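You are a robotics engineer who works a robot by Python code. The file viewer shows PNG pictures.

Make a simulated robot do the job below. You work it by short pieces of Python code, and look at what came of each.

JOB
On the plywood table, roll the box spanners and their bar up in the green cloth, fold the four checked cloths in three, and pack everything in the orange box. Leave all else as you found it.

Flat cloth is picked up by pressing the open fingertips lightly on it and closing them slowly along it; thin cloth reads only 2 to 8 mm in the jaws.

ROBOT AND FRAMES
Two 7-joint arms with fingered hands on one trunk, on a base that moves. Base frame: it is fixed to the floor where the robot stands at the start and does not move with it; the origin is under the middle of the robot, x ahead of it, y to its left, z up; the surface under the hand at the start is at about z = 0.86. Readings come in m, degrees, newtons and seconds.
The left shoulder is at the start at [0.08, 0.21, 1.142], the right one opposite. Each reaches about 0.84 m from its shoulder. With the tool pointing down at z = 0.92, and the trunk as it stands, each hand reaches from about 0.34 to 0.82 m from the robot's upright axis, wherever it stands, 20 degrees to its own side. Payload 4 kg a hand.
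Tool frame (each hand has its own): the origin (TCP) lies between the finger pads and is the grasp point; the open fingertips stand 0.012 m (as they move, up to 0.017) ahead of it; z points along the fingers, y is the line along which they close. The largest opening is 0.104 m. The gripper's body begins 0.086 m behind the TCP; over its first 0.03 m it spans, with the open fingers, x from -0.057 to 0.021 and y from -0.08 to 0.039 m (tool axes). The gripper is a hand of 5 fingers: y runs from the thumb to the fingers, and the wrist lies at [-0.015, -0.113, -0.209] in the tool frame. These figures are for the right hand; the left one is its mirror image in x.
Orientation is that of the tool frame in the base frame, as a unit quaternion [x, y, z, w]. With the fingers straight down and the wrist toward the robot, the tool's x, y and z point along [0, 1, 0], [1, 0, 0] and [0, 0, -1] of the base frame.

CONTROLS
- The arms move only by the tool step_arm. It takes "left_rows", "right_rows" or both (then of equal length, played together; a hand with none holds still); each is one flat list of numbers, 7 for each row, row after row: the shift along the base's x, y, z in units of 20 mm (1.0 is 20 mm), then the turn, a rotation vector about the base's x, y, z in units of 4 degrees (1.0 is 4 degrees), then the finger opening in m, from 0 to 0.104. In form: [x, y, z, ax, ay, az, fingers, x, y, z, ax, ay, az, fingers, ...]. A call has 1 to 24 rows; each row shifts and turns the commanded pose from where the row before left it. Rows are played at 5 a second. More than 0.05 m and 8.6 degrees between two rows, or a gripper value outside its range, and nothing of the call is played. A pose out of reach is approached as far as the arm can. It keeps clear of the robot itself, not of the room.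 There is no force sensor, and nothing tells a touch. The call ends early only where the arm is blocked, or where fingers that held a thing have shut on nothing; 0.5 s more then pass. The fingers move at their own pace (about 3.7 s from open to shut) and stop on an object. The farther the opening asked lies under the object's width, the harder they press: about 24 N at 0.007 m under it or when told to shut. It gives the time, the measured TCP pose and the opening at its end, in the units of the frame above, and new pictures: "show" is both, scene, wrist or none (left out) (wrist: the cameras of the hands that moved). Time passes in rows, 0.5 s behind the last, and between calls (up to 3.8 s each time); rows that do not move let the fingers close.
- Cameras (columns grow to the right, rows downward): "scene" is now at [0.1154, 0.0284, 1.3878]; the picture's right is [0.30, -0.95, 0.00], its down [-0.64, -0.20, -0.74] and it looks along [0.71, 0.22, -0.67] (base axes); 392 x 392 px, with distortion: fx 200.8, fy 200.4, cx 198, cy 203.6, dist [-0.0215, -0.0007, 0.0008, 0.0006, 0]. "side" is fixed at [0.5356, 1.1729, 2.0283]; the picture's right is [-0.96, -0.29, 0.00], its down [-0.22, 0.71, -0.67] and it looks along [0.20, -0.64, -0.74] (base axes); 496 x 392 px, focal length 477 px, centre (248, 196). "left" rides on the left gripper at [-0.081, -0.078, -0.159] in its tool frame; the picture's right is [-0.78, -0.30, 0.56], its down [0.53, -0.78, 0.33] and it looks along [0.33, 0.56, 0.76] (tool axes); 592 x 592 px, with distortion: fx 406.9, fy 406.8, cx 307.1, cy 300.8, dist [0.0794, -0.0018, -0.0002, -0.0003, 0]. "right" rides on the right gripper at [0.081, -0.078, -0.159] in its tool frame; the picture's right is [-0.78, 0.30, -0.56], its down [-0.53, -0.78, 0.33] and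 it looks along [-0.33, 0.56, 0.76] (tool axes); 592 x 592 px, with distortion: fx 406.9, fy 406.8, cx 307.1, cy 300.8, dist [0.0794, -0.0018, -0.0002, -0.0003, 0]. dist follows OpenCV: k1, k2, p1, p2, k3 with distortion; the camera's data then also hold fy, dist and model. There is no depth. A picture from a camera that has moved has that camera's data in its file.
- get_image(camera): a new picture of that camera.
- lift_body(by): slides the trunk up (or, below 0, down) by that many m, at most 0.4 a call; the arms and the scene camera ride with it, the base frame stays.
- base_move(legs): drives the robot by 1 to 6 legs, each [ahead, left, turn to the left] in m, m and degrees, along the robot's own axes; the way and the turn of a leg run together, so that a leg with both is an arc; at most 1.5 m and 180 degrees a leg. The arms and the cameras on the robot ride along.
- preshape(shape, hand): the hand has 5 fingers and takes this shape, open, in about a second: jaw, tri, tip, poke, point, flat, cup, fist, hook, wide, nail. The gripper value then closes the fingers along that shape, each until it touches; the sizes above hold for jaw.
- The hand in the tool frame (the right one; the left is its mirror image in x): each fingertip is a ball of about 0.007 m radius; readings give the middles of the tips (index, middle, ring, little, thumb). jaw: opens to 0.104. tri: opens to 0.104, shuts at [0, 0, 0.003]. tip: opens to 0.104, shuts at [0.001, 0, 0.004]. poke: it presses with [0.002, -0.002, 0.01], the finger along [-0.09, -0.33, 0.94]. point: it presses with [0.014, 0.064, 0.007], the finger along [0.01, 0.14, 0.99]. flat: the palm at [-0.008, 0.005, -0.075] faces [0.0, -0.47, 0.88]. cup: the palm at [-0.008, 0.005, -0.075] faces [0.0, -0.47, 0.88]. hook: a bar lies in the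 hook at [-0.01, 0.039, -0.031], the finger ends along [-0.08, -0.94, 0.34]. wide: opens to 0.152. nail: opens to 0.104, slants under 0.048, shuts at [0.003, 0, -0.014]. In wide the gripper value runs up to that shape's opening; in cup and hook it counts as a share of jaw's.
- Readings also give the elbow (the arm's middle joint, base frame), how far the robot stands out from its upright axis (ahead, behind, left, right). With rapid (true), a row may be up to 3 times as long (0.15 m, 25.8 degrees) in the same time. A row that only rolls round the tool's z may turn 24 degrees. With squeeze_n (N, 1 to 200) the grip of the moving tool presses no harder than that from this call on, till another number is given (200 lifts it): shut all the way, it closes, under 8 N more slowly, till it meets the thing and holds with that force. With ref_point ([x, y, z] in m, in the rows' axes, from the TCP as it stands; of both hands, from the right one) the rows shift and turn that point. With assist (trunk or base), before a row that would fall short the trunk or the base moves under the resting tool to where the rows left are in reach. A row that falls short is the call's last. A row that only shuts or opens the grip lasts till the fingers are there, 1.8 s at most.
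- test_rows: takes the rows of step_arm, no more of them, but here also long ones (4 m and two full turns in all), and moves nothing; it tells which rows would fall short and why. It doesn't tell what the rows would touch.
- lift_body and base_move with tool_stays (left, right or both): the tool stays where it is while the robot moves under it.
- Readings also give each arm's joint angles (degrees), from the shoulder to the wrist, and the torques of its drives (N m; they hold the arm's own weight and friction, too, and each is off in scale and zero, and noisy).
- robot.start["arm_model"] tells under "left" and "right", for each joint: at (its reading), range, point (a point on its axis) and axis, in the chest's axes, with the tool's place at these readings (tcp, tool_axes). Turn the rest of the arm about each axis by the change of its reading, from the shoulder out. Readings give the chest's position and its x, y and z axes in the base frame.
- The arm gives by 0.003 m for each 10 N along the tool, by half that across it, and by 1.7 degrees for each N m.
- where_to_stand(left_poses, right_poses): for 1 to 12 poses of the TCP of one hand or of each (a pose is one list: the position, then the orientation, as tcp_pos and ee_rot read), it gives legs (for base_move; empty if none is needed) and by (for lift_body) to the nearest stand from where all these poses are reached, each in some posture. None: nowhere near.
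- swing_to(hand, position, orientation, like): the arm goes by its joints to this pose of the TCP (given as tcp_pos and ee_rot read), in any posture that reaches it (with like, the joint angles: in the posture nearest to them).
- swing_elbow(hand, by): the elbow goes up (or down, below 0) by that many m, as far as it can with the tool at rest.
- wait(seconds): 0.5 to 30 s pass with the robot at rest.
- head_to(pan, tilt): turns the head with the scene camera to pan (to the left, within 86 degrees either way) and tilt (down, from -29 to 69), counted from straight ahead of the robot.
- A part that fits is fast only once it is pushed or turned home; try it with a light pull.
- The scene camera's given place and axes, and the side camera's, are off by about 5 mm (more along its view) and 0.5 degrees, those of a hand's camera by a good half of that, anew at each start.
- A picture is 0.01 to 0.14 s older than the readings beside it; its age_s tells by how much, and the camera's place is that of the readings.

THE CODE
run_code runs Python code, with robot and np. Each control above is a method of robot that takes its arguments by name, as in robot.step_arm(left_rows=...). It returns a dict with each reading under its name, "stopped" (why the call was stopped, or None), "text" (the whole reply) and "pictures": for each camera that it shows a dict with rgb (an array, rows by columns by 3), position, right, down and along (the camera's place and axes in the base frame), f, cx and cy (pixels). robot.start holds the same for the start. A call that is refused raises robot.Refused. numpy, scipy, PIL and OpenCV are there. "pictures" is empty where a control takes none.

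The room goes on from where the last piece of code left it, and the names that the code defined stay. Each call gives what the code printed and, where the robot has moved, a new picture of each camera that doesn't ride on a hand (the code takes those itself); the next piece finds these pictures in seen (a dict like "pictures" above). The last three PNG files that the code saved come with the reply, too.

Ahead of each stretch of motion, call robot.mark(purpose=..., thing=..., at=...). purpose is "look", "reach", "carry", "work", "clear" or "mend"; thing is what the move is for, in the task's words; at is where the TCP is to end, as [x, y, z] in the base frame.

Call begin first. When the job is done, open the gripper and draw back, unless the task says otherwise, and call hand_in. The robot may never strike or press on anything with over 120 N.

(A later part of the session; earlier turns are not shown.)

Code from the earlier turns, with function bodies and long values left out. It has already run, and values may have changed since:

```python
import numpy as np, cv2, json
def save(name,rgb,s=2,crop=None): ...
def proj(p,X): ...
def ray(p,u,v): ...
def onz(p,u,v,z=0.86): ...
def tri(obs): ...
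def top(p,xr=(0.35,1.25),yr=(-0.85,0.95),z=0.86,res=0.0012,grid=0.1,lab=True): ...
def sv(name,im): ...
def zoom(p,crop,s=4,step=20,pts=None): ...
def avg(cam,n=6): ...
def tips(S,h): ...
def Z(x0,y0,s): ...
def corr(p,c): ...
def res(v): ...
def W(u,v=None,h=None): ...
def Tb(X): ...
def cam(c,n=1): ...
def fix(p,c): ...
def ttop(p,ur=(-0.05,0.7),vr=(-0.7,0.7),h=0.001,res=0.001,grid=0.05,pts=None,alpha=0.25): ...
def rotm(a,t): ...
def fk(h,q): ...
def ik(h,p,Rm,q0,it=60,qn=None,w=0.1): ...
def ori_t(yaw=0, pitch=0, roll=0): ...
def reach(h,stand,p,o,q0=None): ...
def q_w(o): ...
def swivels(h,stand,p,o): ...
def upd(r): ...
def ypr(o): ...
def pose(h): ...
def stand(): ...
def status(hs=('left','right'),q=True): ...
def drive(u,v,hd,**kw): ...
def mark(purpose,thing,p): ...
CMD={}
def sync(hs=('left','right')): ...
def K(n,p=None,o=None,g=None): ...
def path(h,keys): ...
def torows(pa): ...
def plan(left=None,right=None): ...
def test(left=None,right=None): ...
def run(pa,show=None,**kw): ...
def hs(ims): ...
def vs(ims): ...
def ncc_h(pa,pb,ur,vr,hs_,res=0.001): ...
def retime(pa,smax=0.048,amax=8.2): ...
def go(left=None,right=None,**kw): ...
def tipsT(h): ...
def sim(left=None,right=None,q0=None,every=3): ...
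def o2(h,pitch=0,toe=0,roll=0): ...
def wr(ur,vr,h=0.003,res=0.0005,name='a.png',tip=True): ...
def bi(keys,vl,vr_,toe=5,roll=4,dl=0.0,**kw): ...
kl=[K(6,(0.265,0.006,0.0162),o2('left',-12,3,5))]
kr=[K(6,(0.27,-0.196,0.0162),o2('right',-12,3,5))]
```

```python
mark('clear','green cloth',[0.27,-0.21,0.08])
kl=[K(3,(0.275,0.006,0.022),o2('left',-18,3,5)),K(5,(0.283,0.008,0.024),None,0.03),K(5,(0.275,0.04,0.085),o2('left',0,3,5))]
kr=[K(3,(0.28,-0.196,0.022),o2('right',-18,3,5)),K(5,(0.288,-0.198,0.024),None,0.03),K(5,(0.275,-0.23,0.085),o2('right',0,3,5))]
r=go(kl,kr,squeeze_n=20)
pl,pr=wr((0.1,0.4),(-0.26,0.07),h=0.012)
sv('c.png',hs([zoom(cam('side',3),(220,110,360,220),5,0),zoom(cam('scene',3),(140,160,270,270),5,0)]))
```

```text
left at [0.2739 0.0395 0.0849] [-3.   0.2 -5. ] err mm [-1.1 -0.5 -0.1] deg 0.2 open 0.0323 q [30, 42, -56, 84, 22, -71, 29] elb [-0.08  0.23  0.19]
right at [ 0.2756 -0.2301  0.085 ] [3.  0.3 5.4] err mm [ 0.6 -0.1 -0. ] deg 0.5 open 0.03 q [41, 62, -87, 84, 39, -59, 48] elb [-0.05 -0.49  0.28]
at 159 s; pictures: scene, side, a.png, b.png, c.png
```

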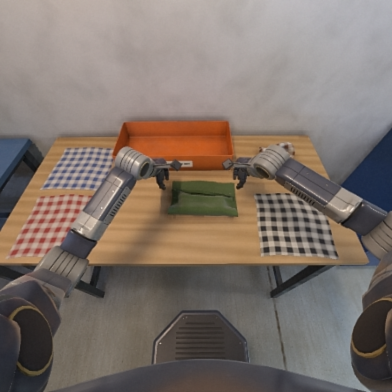

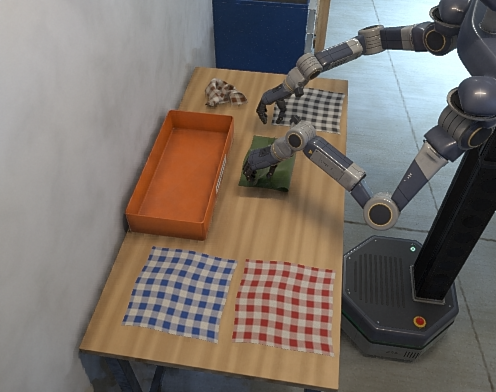

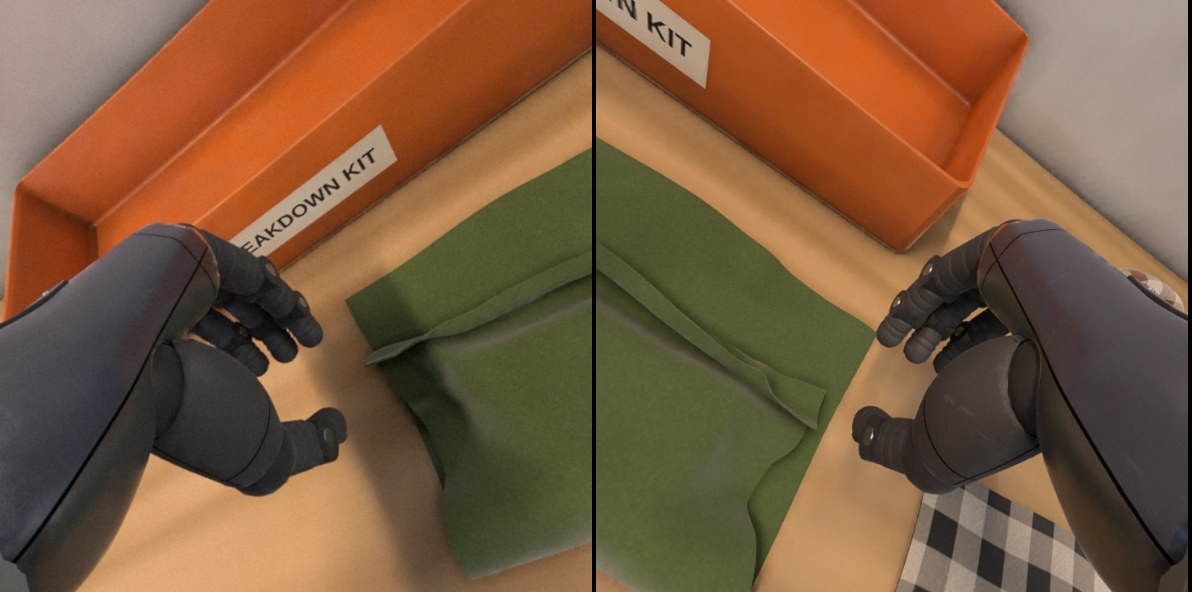

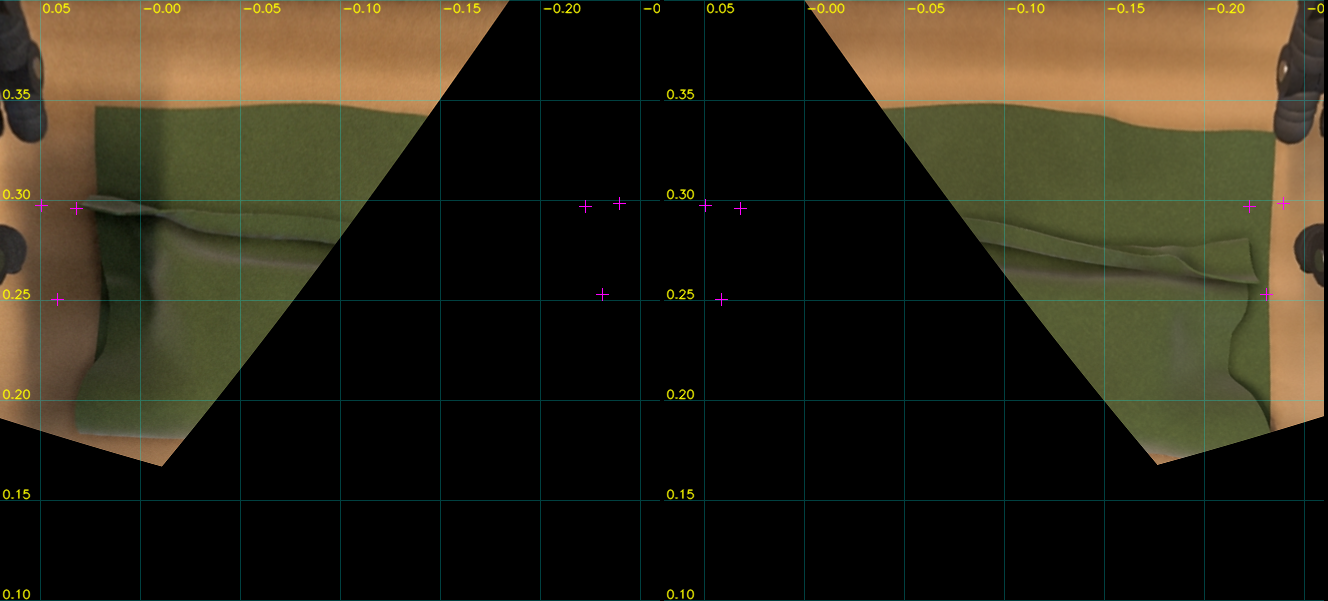

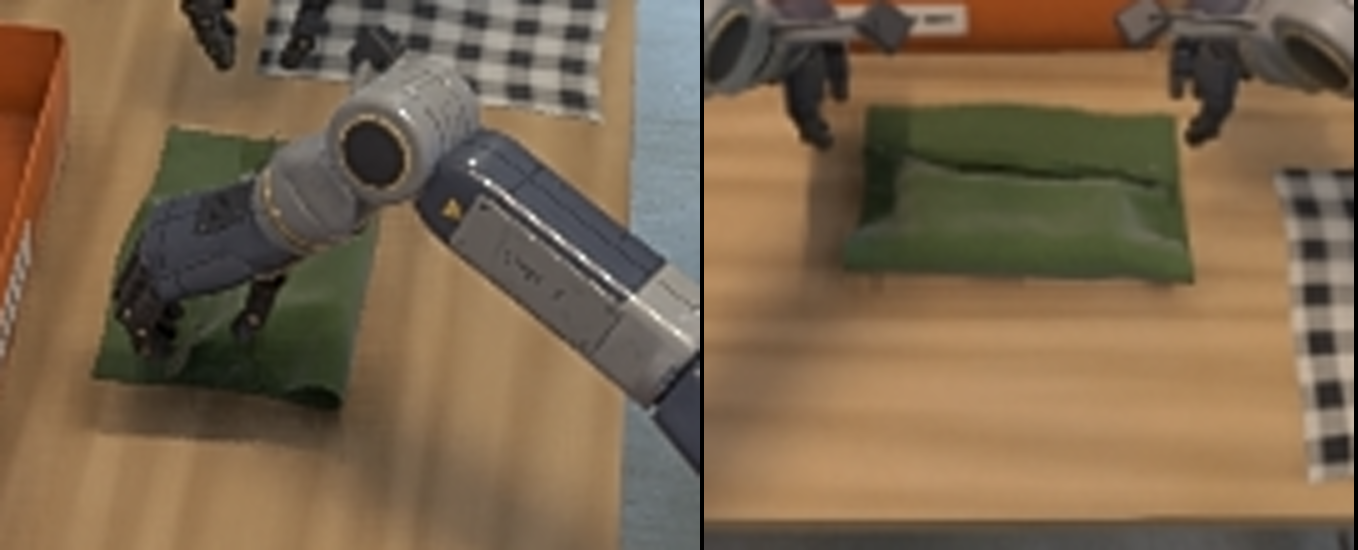

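```python
mark('reach','green cloth',[0.221,-0.095,0.018])
r=go(left=[K(8,(0.22,0.17,0.11),o2('left',0,8,5))],
     right=[K(8,(0.222,-0.105,0.075),(-4,0,2),0.096),K(4,(0.221,-0.095,0.05))])
pr=cam('right'); pl=cam('left')
print(tipsT('right').round(4))
sv('a.png',hs([pl['rgb'],pr['rgb']]))
sv('b.png',ttop(pr,(0.13,0.37),(-0.2,0.07),0.014,0.0004,0.02,pts=tipsT('right')[[0,1,2,4]]))
```

```text
left at [0.2187 0.1692 0.1101] [-7.8  0.2 -5.1] err mm [-1.3 -0.8  0.1] deg 0.3 open 0.0323 q [54, 37, -55, 96, 36, -78, 3] elb [-0.15  0.27  0.18]
right at [ 0.2213 -0.0954  0.0502] [-4.   0.1  1.9] err mm [ 0.3 -0.4  0.2] deg 0.1 open 0.0965 q [17, 57, -88, 83, 22, -75, 76] elb [-0.   -0.39  0.26]
[[ 0.2764 -0.0935  0.0464]
 [ 0.2757 -0.1092  0.0462]
 [ 0.2743 -0.1258  0.0489]
 [ 0.2709 -0.1431  0.0653]
 [ 0.1662 -0.0918  0.0466]]
at 162 s; pictures: scene, side, a.png, b.png
```

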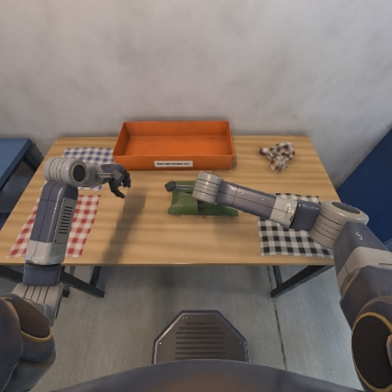

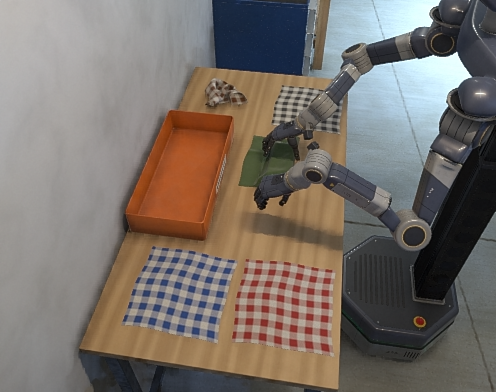

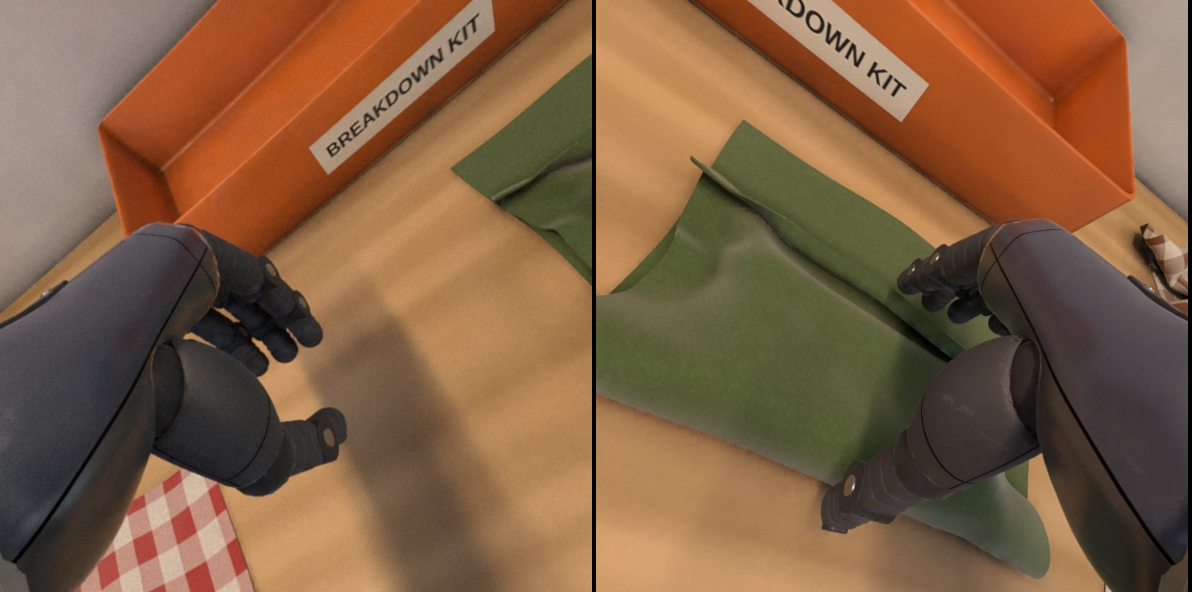

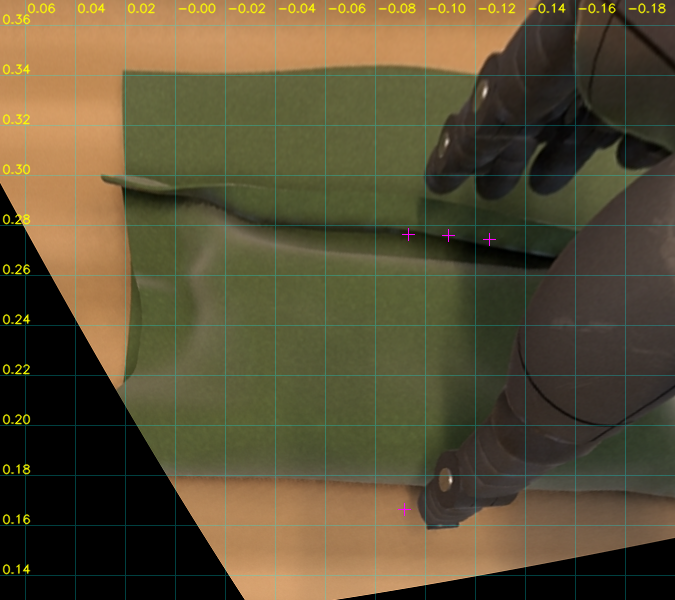

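```python
mark('work','green cloth',[0.2,-0.094,0.0175])
r=go(right=[K(5,(0.219,-0.094,0.0175),None,0.092)],squeeze_n=25)
pr0=cam('right'); print(tipsT('right')[[0,1,2,4]].round(4))
r=go(right=[K(8,(0.2005,-0.0928,0.0175),None,(0.054,)),K(2)],squeeze_n=25)
pr=cam('right'); print(tipsT('right')[[0,1,2,4]].round(4))
sv('a.png',hs([pr0['rgb'],pr['rgb']]))
sv('b.png',ttop(pr,(0.13,0.37),(-0.2,0.07),0.014,0.0004,0.02,pts=tipsT('right')[[0,1,2,4]]))
sv('c.png',hs([zoom(cam('side',3),(220,110,360,220),5,0),zoom(cam('scene',3),(140,160,270,270),5,0)]))
```

```text
right at [ 0.2194 -0.0939  0.0181] [-4.   0.1  1.9] err mm [0.4 0.1 0.6] deg 0.1 open 0.092 q [17, 54, -90, 80, 19, -71, 78] elb [-0.01 -0.39  0.25]
[[ 0.2729 -0.0909  0.0138]
 [ 0.2716 -0.1086  0.0147]
 [ 0.2714 -0.1246  0.0174]
 [ 0.1663 -0.0898  0.0145]]
right at [ 0.2009 -0.0937  0.0182] [-3.9  0.2  1.9] err mm [ 0.4 -0.9  0.7] deg 0.3 open 0.0462 q [18, 53, -92, 84, 17, -74, 80] elb [-0.01 -0.39  0.24]
[[ 0.2324 -0.0897  0.0141]
 [ 0.2319 -0.1066  0.0141]
 [ 0.2302 -0.1235  0.0158]
 [ 0.1739 -0.0907  0.0147]]
at 166 s; pictures: scene, side, a.png, b.png, c.png
```

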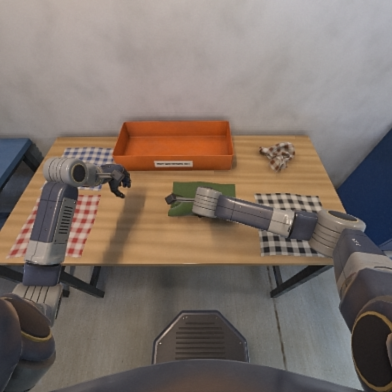

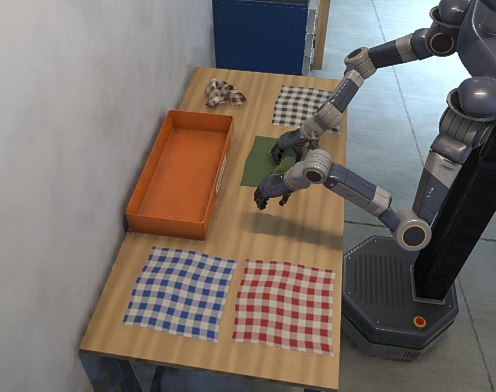

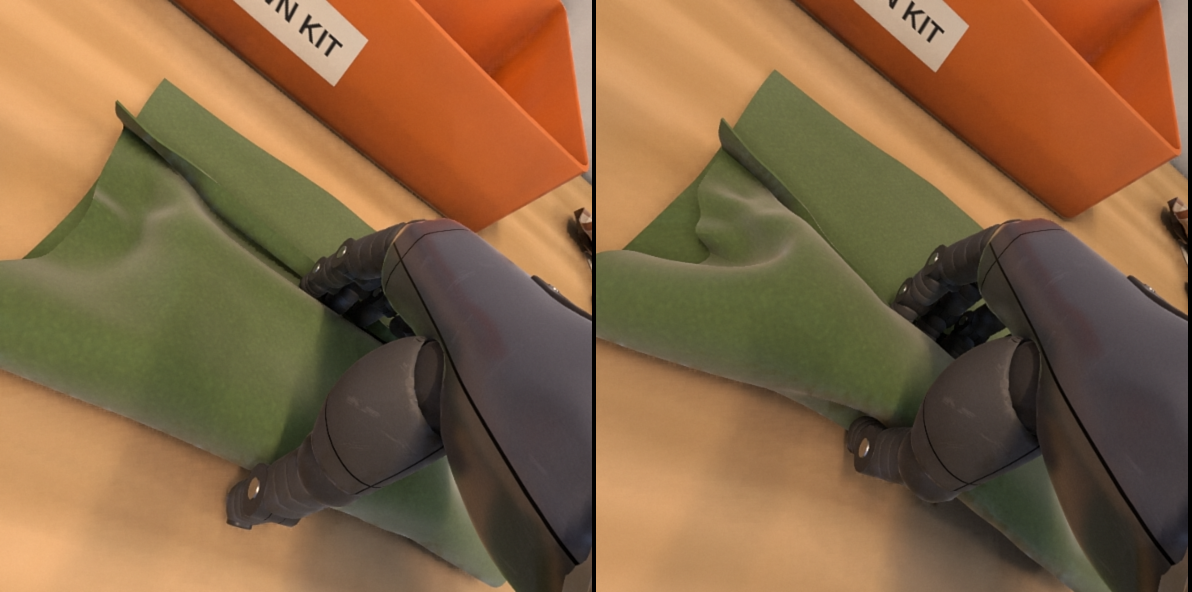

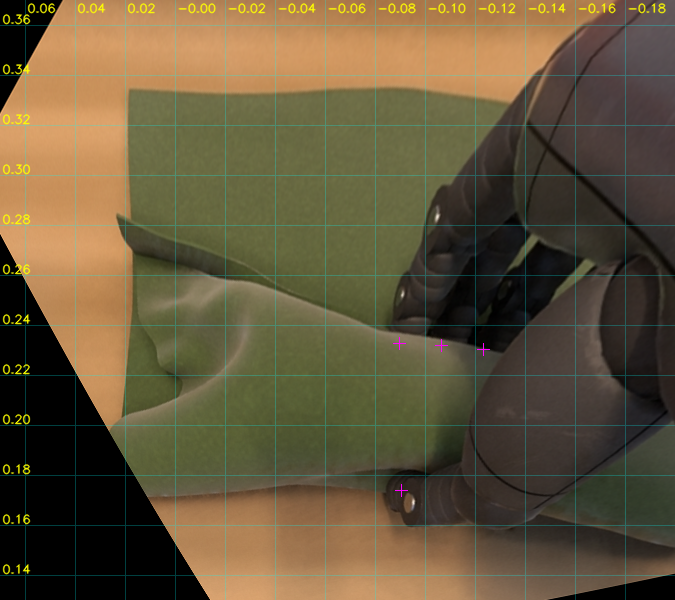

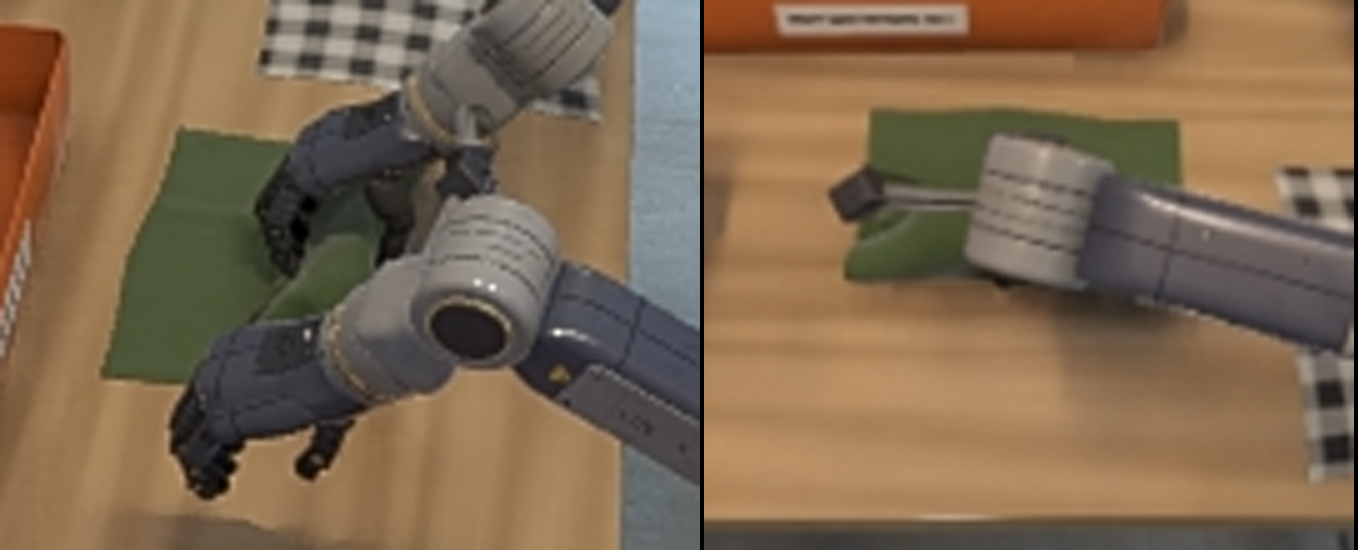

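```python
mark('clear','green cloth',[0.23,-0.13,0.1])
r=go(right=[K(6,(0.193,-0.0922,0.0185),None,(0.072,)),K(3,(0.198,-0.0925,0.024),None,(0.088,)),K(4,(0.205,-0.1,0.08)),K(4,(0.25,-0.17,0.11),o2('right',0,5,4),0.05)],squeeze_n=25)
pr=cam('right')
sv('a.png',hs([pr['rgb'],ttop(pr,(0.1,0.37),(-0.26,0.07),0.014,0.0005,0.05)]))
sv('c.png',hs([zoom(cam('side',3),(220,110,360,220),5,0),zoom(cam('scene',3),(140,160,270,270),5,0)]))
```

```text
right at [ 0.2498 -0.1701  0.1101] [5.  0.3 4. ] err mm [-0.2 -0.1  0.1] deg 0.3 open 0.0493 q [34, 63, -85, 90, 36, -68, 55] elb [-0.02 -0.46  0.28]
at 171 s; pictures: scene, side, a.png, c.png
```

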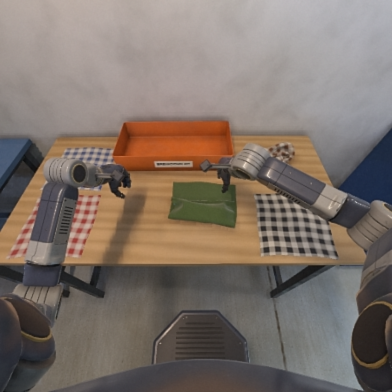

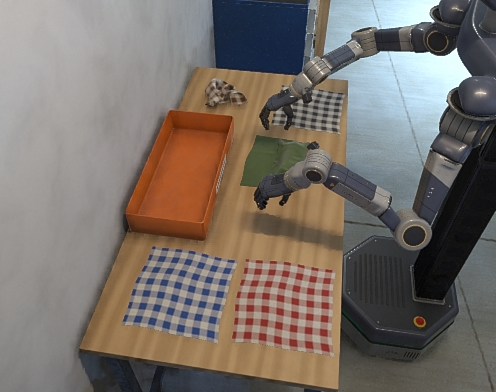

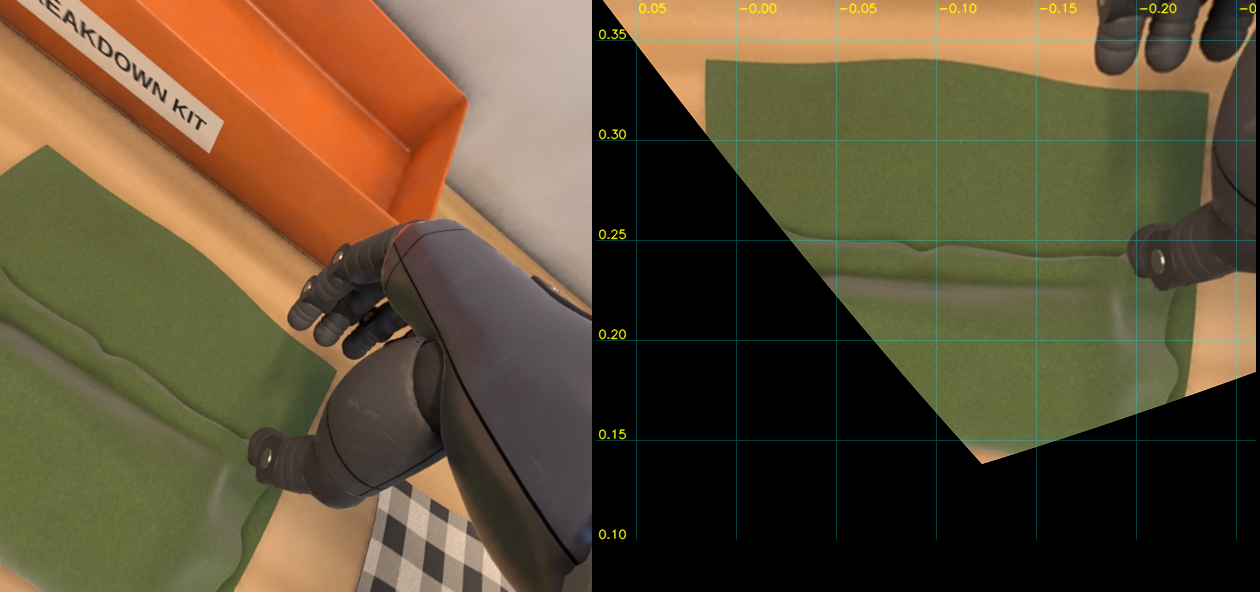

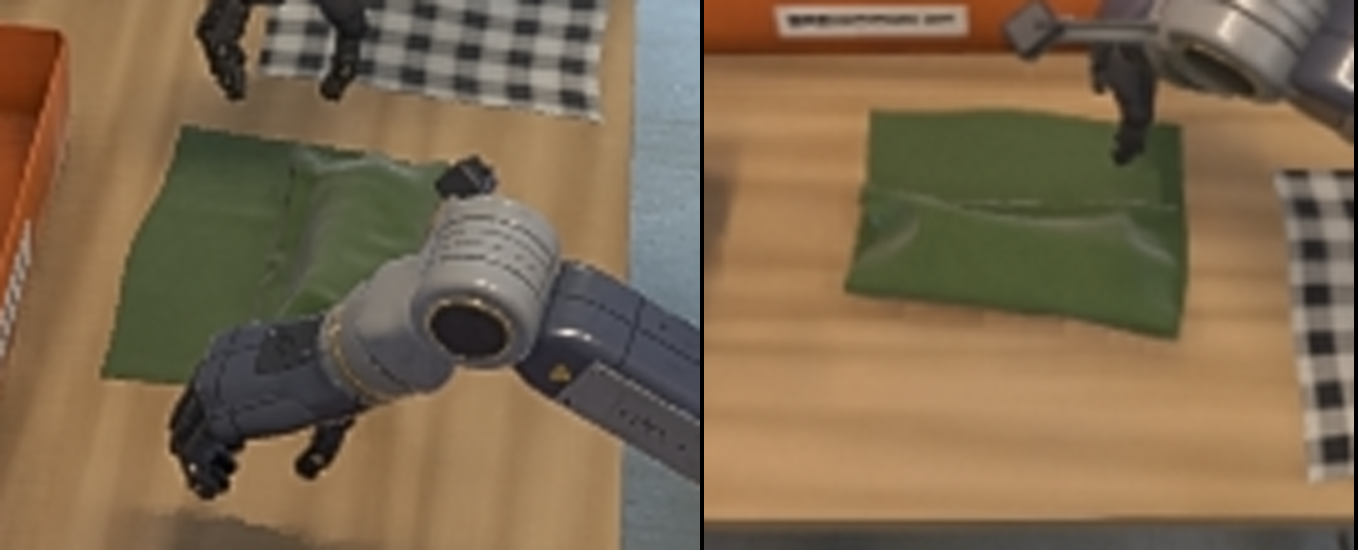

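```python
ps=cam('scene',4); pd=cam('side',4)
sv('a.png',hs([ttop(ps,(0.08,0.37),(-0.27,0.07),0.012,0.0005,0.02,alpha=0.15),ttop(pd,(0.08,0.37),(-0.27,0.07),0.012,0.0005,0.02,alpha=0.15)]))
def grip_pose(h,v,uf,hf,pitch,g,toe=8,roll=17):
    """TCP such that the middle fingertip's centre is at (uf,hf)"""
    o=o2(h,pitch,toe,roll); s=1 if h=='left' else -1
    off=ori_t(*o).apply([s*0.011,g/2+0.007,0.0037])
    return np.array([uf-off[0],v,hf-off[2]]),o
st=stand()
for h,v in(('left',-0.046),('right',-0.154)):
    for uf,hf,pt,g in[(0.245,0.02,5,0.1),(0.21,0.016,0,0.058),(0.225,0.016,-50,0.058),(0.26,0.02,-50,0.058),(0.3,0.016,-45,0.058)]:
        p,o=grip_pose(h,v,uf,hf,pt,g); print(h,p.round(3),pt,swivels(h,st,p,ori_t(*o))[:1], 'thumb',(p+ori_t(*o).apply([0,-g/2-0.007,0.003])).round(3))
```

```text
left [ 0.187 -0.046  0.022] 5 [([48, 29, -85, 94, 18, -52, 39], [-0.16, 0.24, 0.16])] thumb [ 0.131 -0.039  0.014]
left [ 0.173 -0.046  0.023] 0 [([47, 31, -85, 95, 23, -57, 41], [-0.15, 0.25, 0.17])] thumb [ 0.137 -0.042  0.02 ]
left [ 0.206 -0.046  0.049] -50 [([9, 65, -68, 35, 81, -86, 27], [0.02, 0.18, 0.29])] thumb [ 0.181 -0.042  0.074]
left [ 0.241 -0.046  0.053] -50 [([-2, 70, -63, 13, 81, -86, 16], [0.04, 0.13, 0.32])] thumb [ 0.216 -0.042  0.078]
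left [ 0.279 -0.046  0.047] -45 [] thumb [ 0.251 -0.042  0.07 ]
right [ 0.187 -0.154  0.022] 5 [([54, 28, -87, 95, 20, -52, 35], [-0.17, -0.43, 0.16])] thumb [ 0.131 -0.161  0.014]
right [ 0.173 -0.154  0.023] 0 [([53, 31, -87, 96, 24, -57, 38], [-0.15, -0.44, 0.17])] thumb [ 0.137 -0.158  0.02 ]
right [ 0.206 -0.154  0.049] -50 [([13, 64, -69, 38, 80, -87, 27], [0.02, -0.38, 0.29])] thumb [ 0.181 -0.158  0.074]
right [ 0.241 -0.154  0.053] -50 [([3, 69, -64, 18, 81, -87, 17], [0.04, -0.33, 0.31])] thumb [ 0.216 -0.158  0.078]
right [ 0.279 -0.154  0.047] -45 [] thumb [ 0.251 -0.158  0.07 ]
at 171 s; pictures: a.png
```

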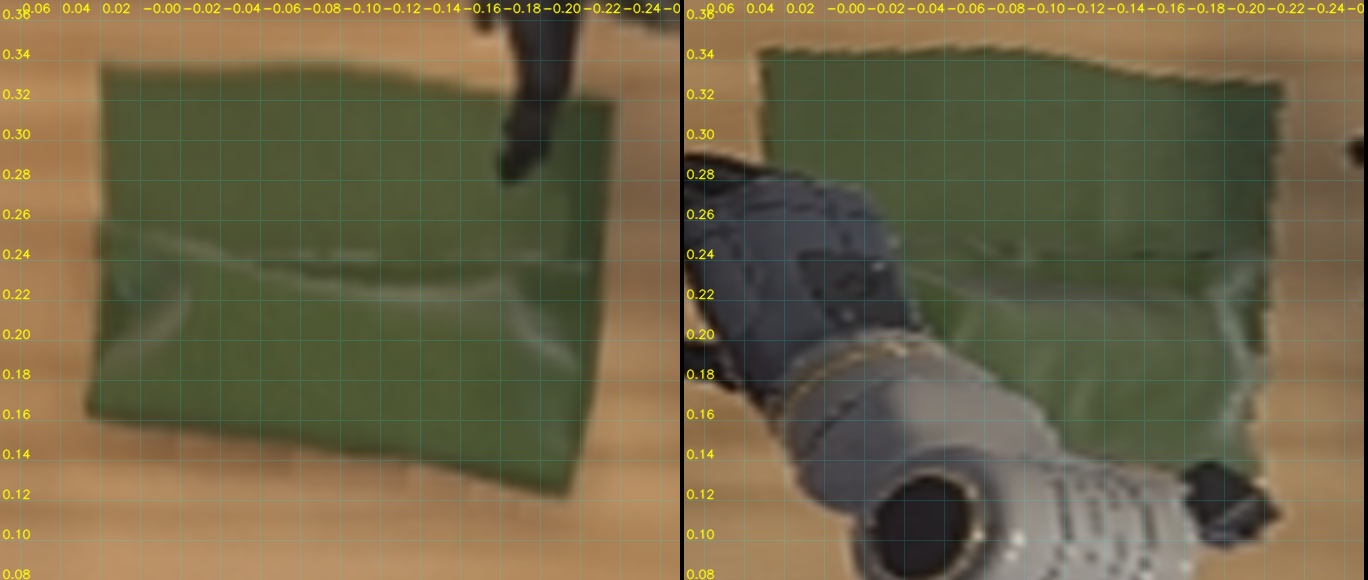

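```python
mark('reach','green cloth',[0.18,-0.154,0.06])
r=drive(-0.255,-0.097,0); sync(); CMD['left'][6]=0.032; CMD['right'][6]=0.05
VG={'left':-0.046,'right':-0.154}
def gk(n,uf,hf,pitch,g,cmd=None,du=0.008,toe=8,roll=17):
    out={}
    for h in VG:
        gg=g[h] if isinstance(g,dict) else g
        p,o=grip_pose(h,VG[h],uf-(du if h=='right' else 0),hf,pitch,gg,toe,roll)
        out[h]=K(n,p,o,(gg,) if cmd is None else (gg if cmd=='now' else cmd))
    return out
def go2(ks,**kw): return go([k['left'] for k in ks],[k['right'] for k in ks],**kw)
def look(ur=(0.08,0.37),vr=(-0.27,0.07),h=0.012):
    pl,pr=cam('left'),cam('right'); ps=cam('scene',3); pd=cam('side',3)
    sv('a.png',hs([pl['rgb'],pr['rgb']]))
    sv('b.png',hs([ttop(ps,ur,vr,h,0.0006,0.05,alpha=0.15),ttop(pd,ur,vr,h,0.0006,0.05,alpha=0.15)]))
    return pl,pr,ps,pd
r=go2([gk(12,0.247,0.06,3,{'left':0.094,'right':0.1},'now',du=0.009)],squeeze_n=25)
for h in VG: print(tipsT(h)[[0,1,2,4]].round(4))
pl,pr,ps,pd=look()
```

```text
left at [ 0.1922 -0.0456  0.0636] [ -8.    3.  -16.4] err mm [ 0.3  0.4 -0.3] deg 0.2 open 0.0935 q [49, 8, -68, 109, 11, -69, 19] elb [-0.17  0.15  0.13]
right at [ 0.1798 -0.1544  0.0639] [ 8.2  2.8 16.6] err mm [-0.2 -0.4  0.2] deg 0.3 open 0.1003 q [58, 46, -106, 111, 20, -58, 60] elb [-0.08 -0.5   0.22]
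[[ 0.244  -0.0597  0.0645]
 [ 0.2471 -0.0436  0.0596]
 [ 0.2505 -0.0264  0.0582]
 [ 0.1379 -0.0387  0.0584]]
[[ 0.2332 -0.1399  0.0642]
 [ 0.2382 -0.1564  0.0592]
 [ 0.2403 -0.173   0.0592]
 [ 0.123  -0.1618  0.0595]]
at 177 s; pictures: scene, side, a.png, b.png
```

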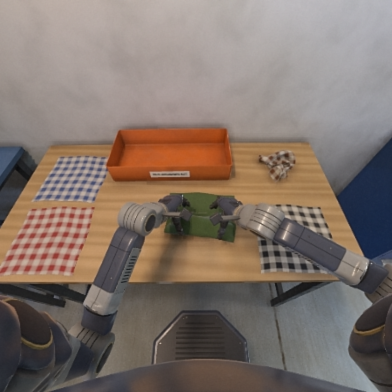

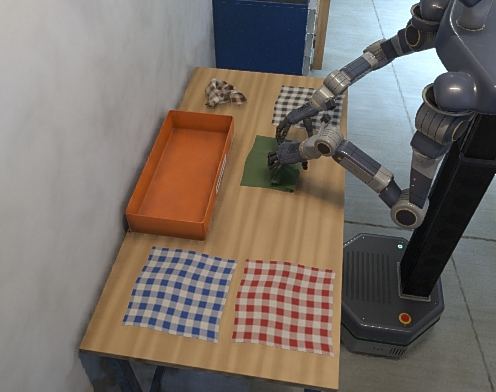

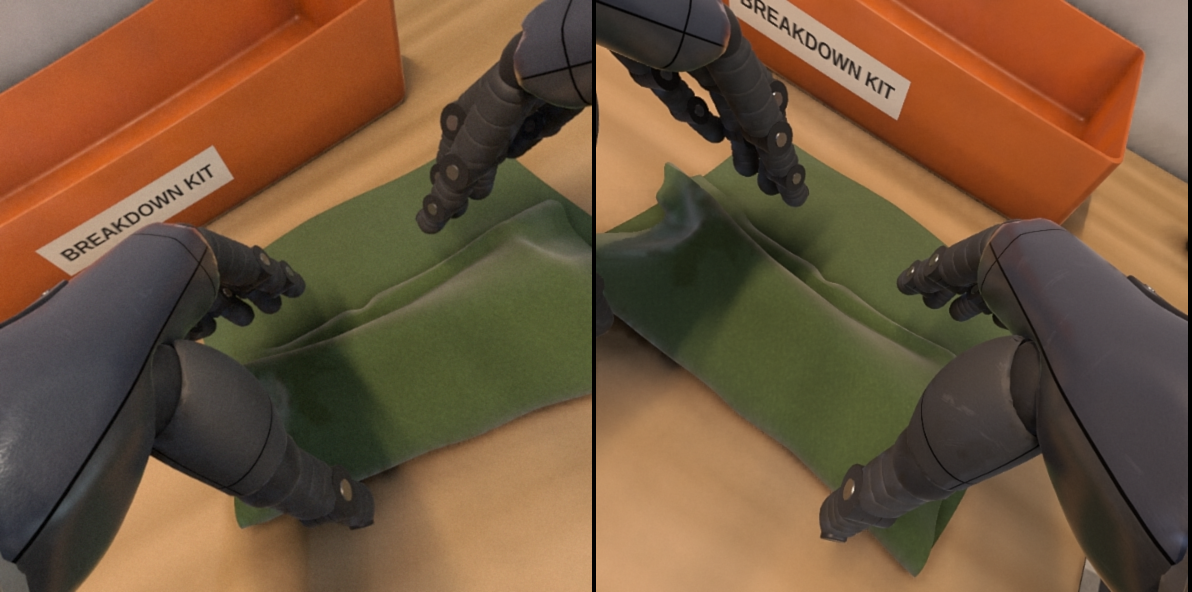

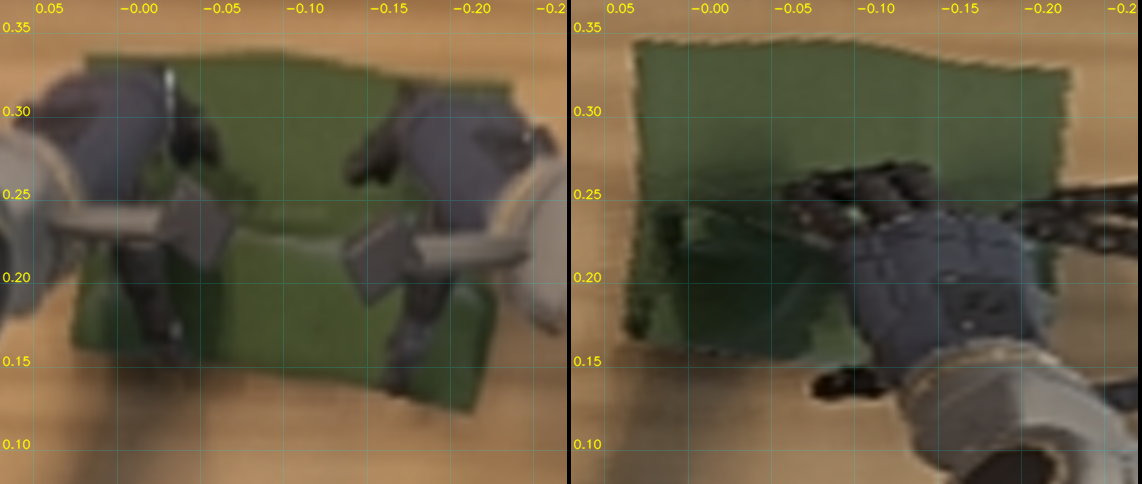

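```python
mark('work','green cloth',[0.17,-0.154,0.021])
r=go2([gk(6,0.247,0.0155,2,{'left':0.094,'right':0.1},'now',du=0.009),gk(8,0.212,0.0145,0,0.062),gk(1,0.212,0.0145,0,0.062)],squeeze_n=20)
for h in VG: print(tipsT(h)[[0,1,2,4]].round(4))
pl,pr,ps,pd=look()
```

```text
left at [ 0.1731 -0.0455  0.0239] [ -8.    0.5 -16.8] err mm [0.1 0.5 2.6] deg 0.6 open 0.0605 q [53, -4, -65, 106, 9, -66, 8] elb [-0.21  0.1   0.12]
right at [ 0.1651 -0.154   0.024 ] [ 8.1  0.4 17.3] err mm [ 0.1 -0.   2.7] deg 0.5 open 0.0575 q [62, 43, -112, 108, 18, -53, 61] elb [-0.1  -0.5   0.21]
[[ 0.2076 -0.0575  0.023 ]
 [ 0.2134 -0.0418  0.0176]
 [ 0.2133 -0.0233  0.0167]
 [ 0.1353 -0.0425  0.021 ]]
[[ 0.2023 -0.1419  0.0219]
 [ 0.2051 -0.157   0.0168]
 [ 0.2055 -0.1755  0.016 ]
 [ 0.1315 -0.156   0.0205]]
at 180 s; pictures: scene, side, a.png, b.png
```

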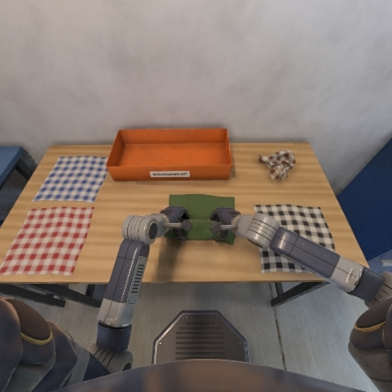

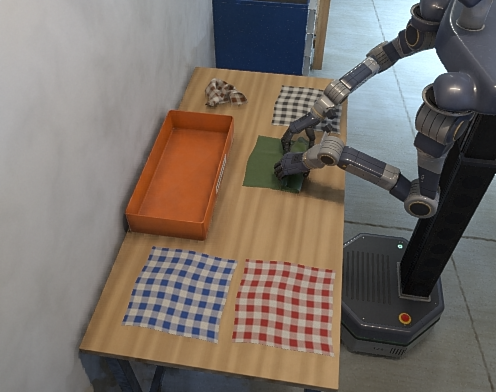

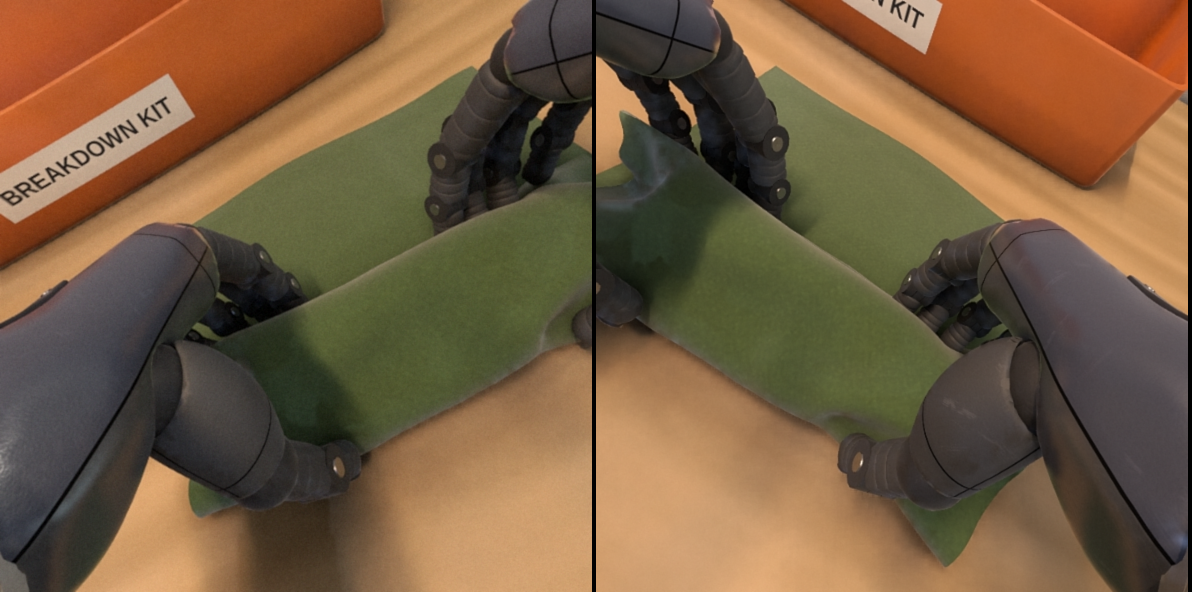

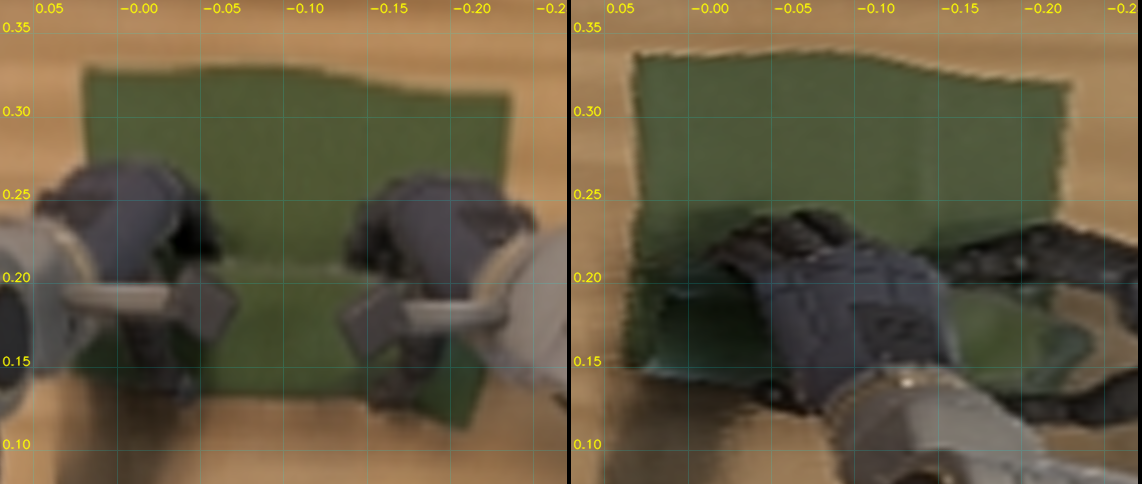

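```python
mark('work','green cloth',[0.2,-0.154,0.05])
r=upd(robot.swing_elbow(hand='left',by=0.08)); status(['left'])
r=go2([gk(5,0.221,0.017,-25,0.062,'now'),gk(5,0.232,0.019,-50,0.062,'now')],squeeze_n=20)
for h in VG: print(tipsT(h)[[0,1,2,3,4]].round(4))
pl,pr,ps,pd=look()
```

```text
left [ 0.1728 -0.0461  0.0224] [ -8.2   0.3 -16.8] open 0.0622 elb [-0.2  -0.09  0.2 ] ('q', [90.0, -41.7, -71.0, 106.1, -4.4, -67.2, -34.4], 'tq', [0.16, -6.35, -2.51, 5.29, 0.32, 0.32, -0.07])
t 182.3 stand [-0.261 -0.097 -0.2    0.14 ] stopped None
left at [ 0.2119 -0.0454  0.054 ] [-12.5 -49.  -26.6] err mm [-0.2  0.6  0.8] deg 0.4 open 0.0625 q [16, 51, -54, 58, 61, -96, 35] elb [0.03 0.19 0.23]
right at [ 0.2044 -0.1532  0.0545] [ 12.5 -49.3  26.5] err mm [0.3 0.8 1.3] deg 0.2 open 0.063 q [24, 61, -79, 61, 83, -85, 39] elb [ 0.05 -0.43  0.28]
[[ 0.2348 -0.0579  0.0248]
 [ 0.2322 -0.0411  0.0199]
 [ 0.2324 -0.0243  0.0174]
 [ 0.2405 -0.0068  0.0172]
 [ 0.1839 -0.041   0.0812]]
[[ 0.2264 -0.1408  0.0247]
 [ 0.2242 -0.1571  0.0199]
 [ 0.2248 -0.1744  0.0171]
 [ 0.2341 -0.1916  0.0176]
 [ 0.1777 -0.1587  0.0823]]
at 186 s; pictures: scene, side, a.png, b.png
```

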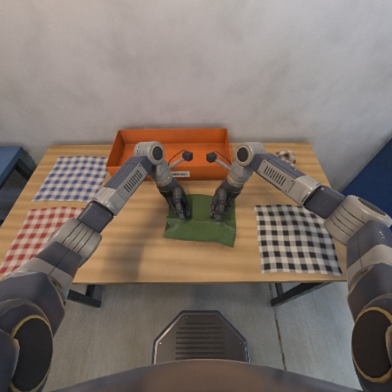

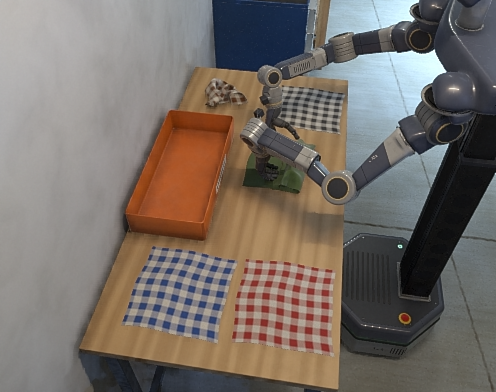

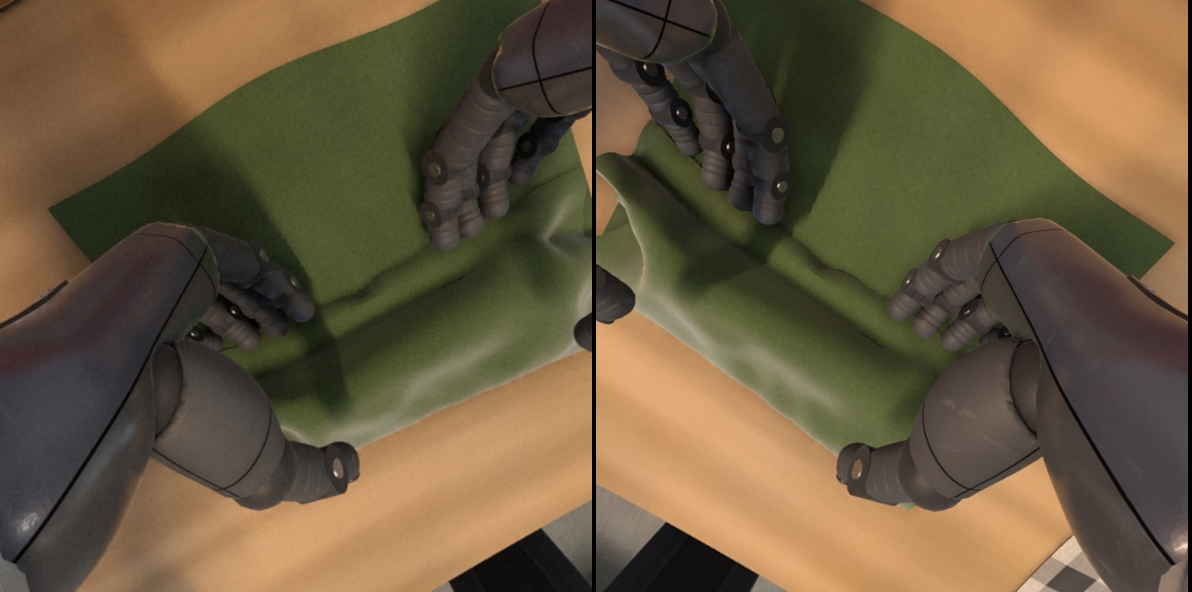

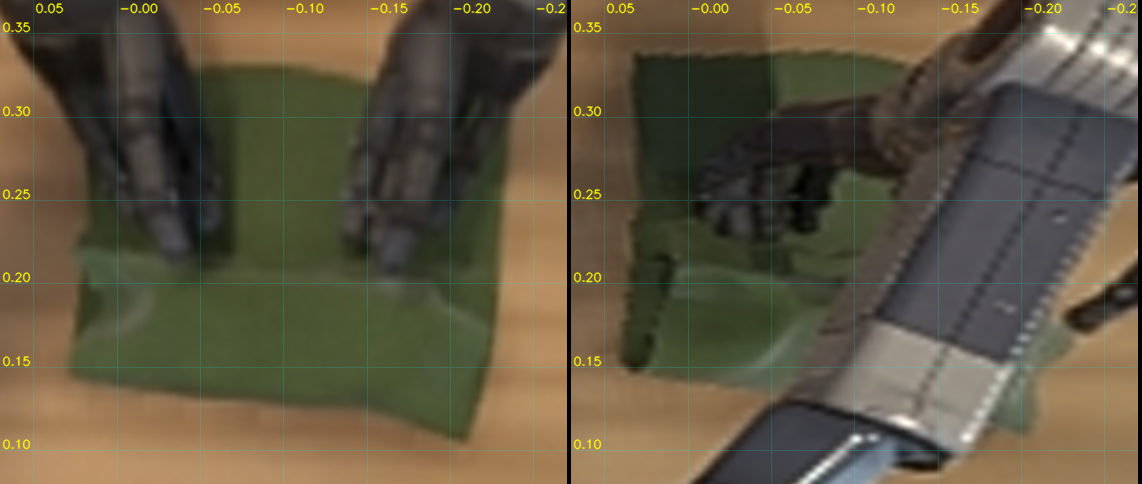

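```python
for n,p in(('l',pl),('r',pr),('scene',ps),('side',pd)): print(n,Tb(p['position']).round(3))
sv('a.png',hs([ttop(pl,(0.05,0.35),(-0.25,0.06),0.002,0.0005,0.02,alpha=0.15),ttop(pr,(0.05,0.35),(-0.25,0.06),0.002,0.0005,0.02,alpha=0.15)]))
sv('b.png',hs([ttop(ps,(0.05,0.35),(-0.25,0.06),0.002,0.0005,0.02,alpha=0.15),zoom(pd,(235,130,325,205),8,10)]))
```

```text
l [ 0.293 -0.066  0.228]
r [ 0.288 -0.137  0.227]
scene [-0.152 -0.094  0.652]
side [0.143 1.103 1.168]
at 186 s; pictures: a.png, b.png
```

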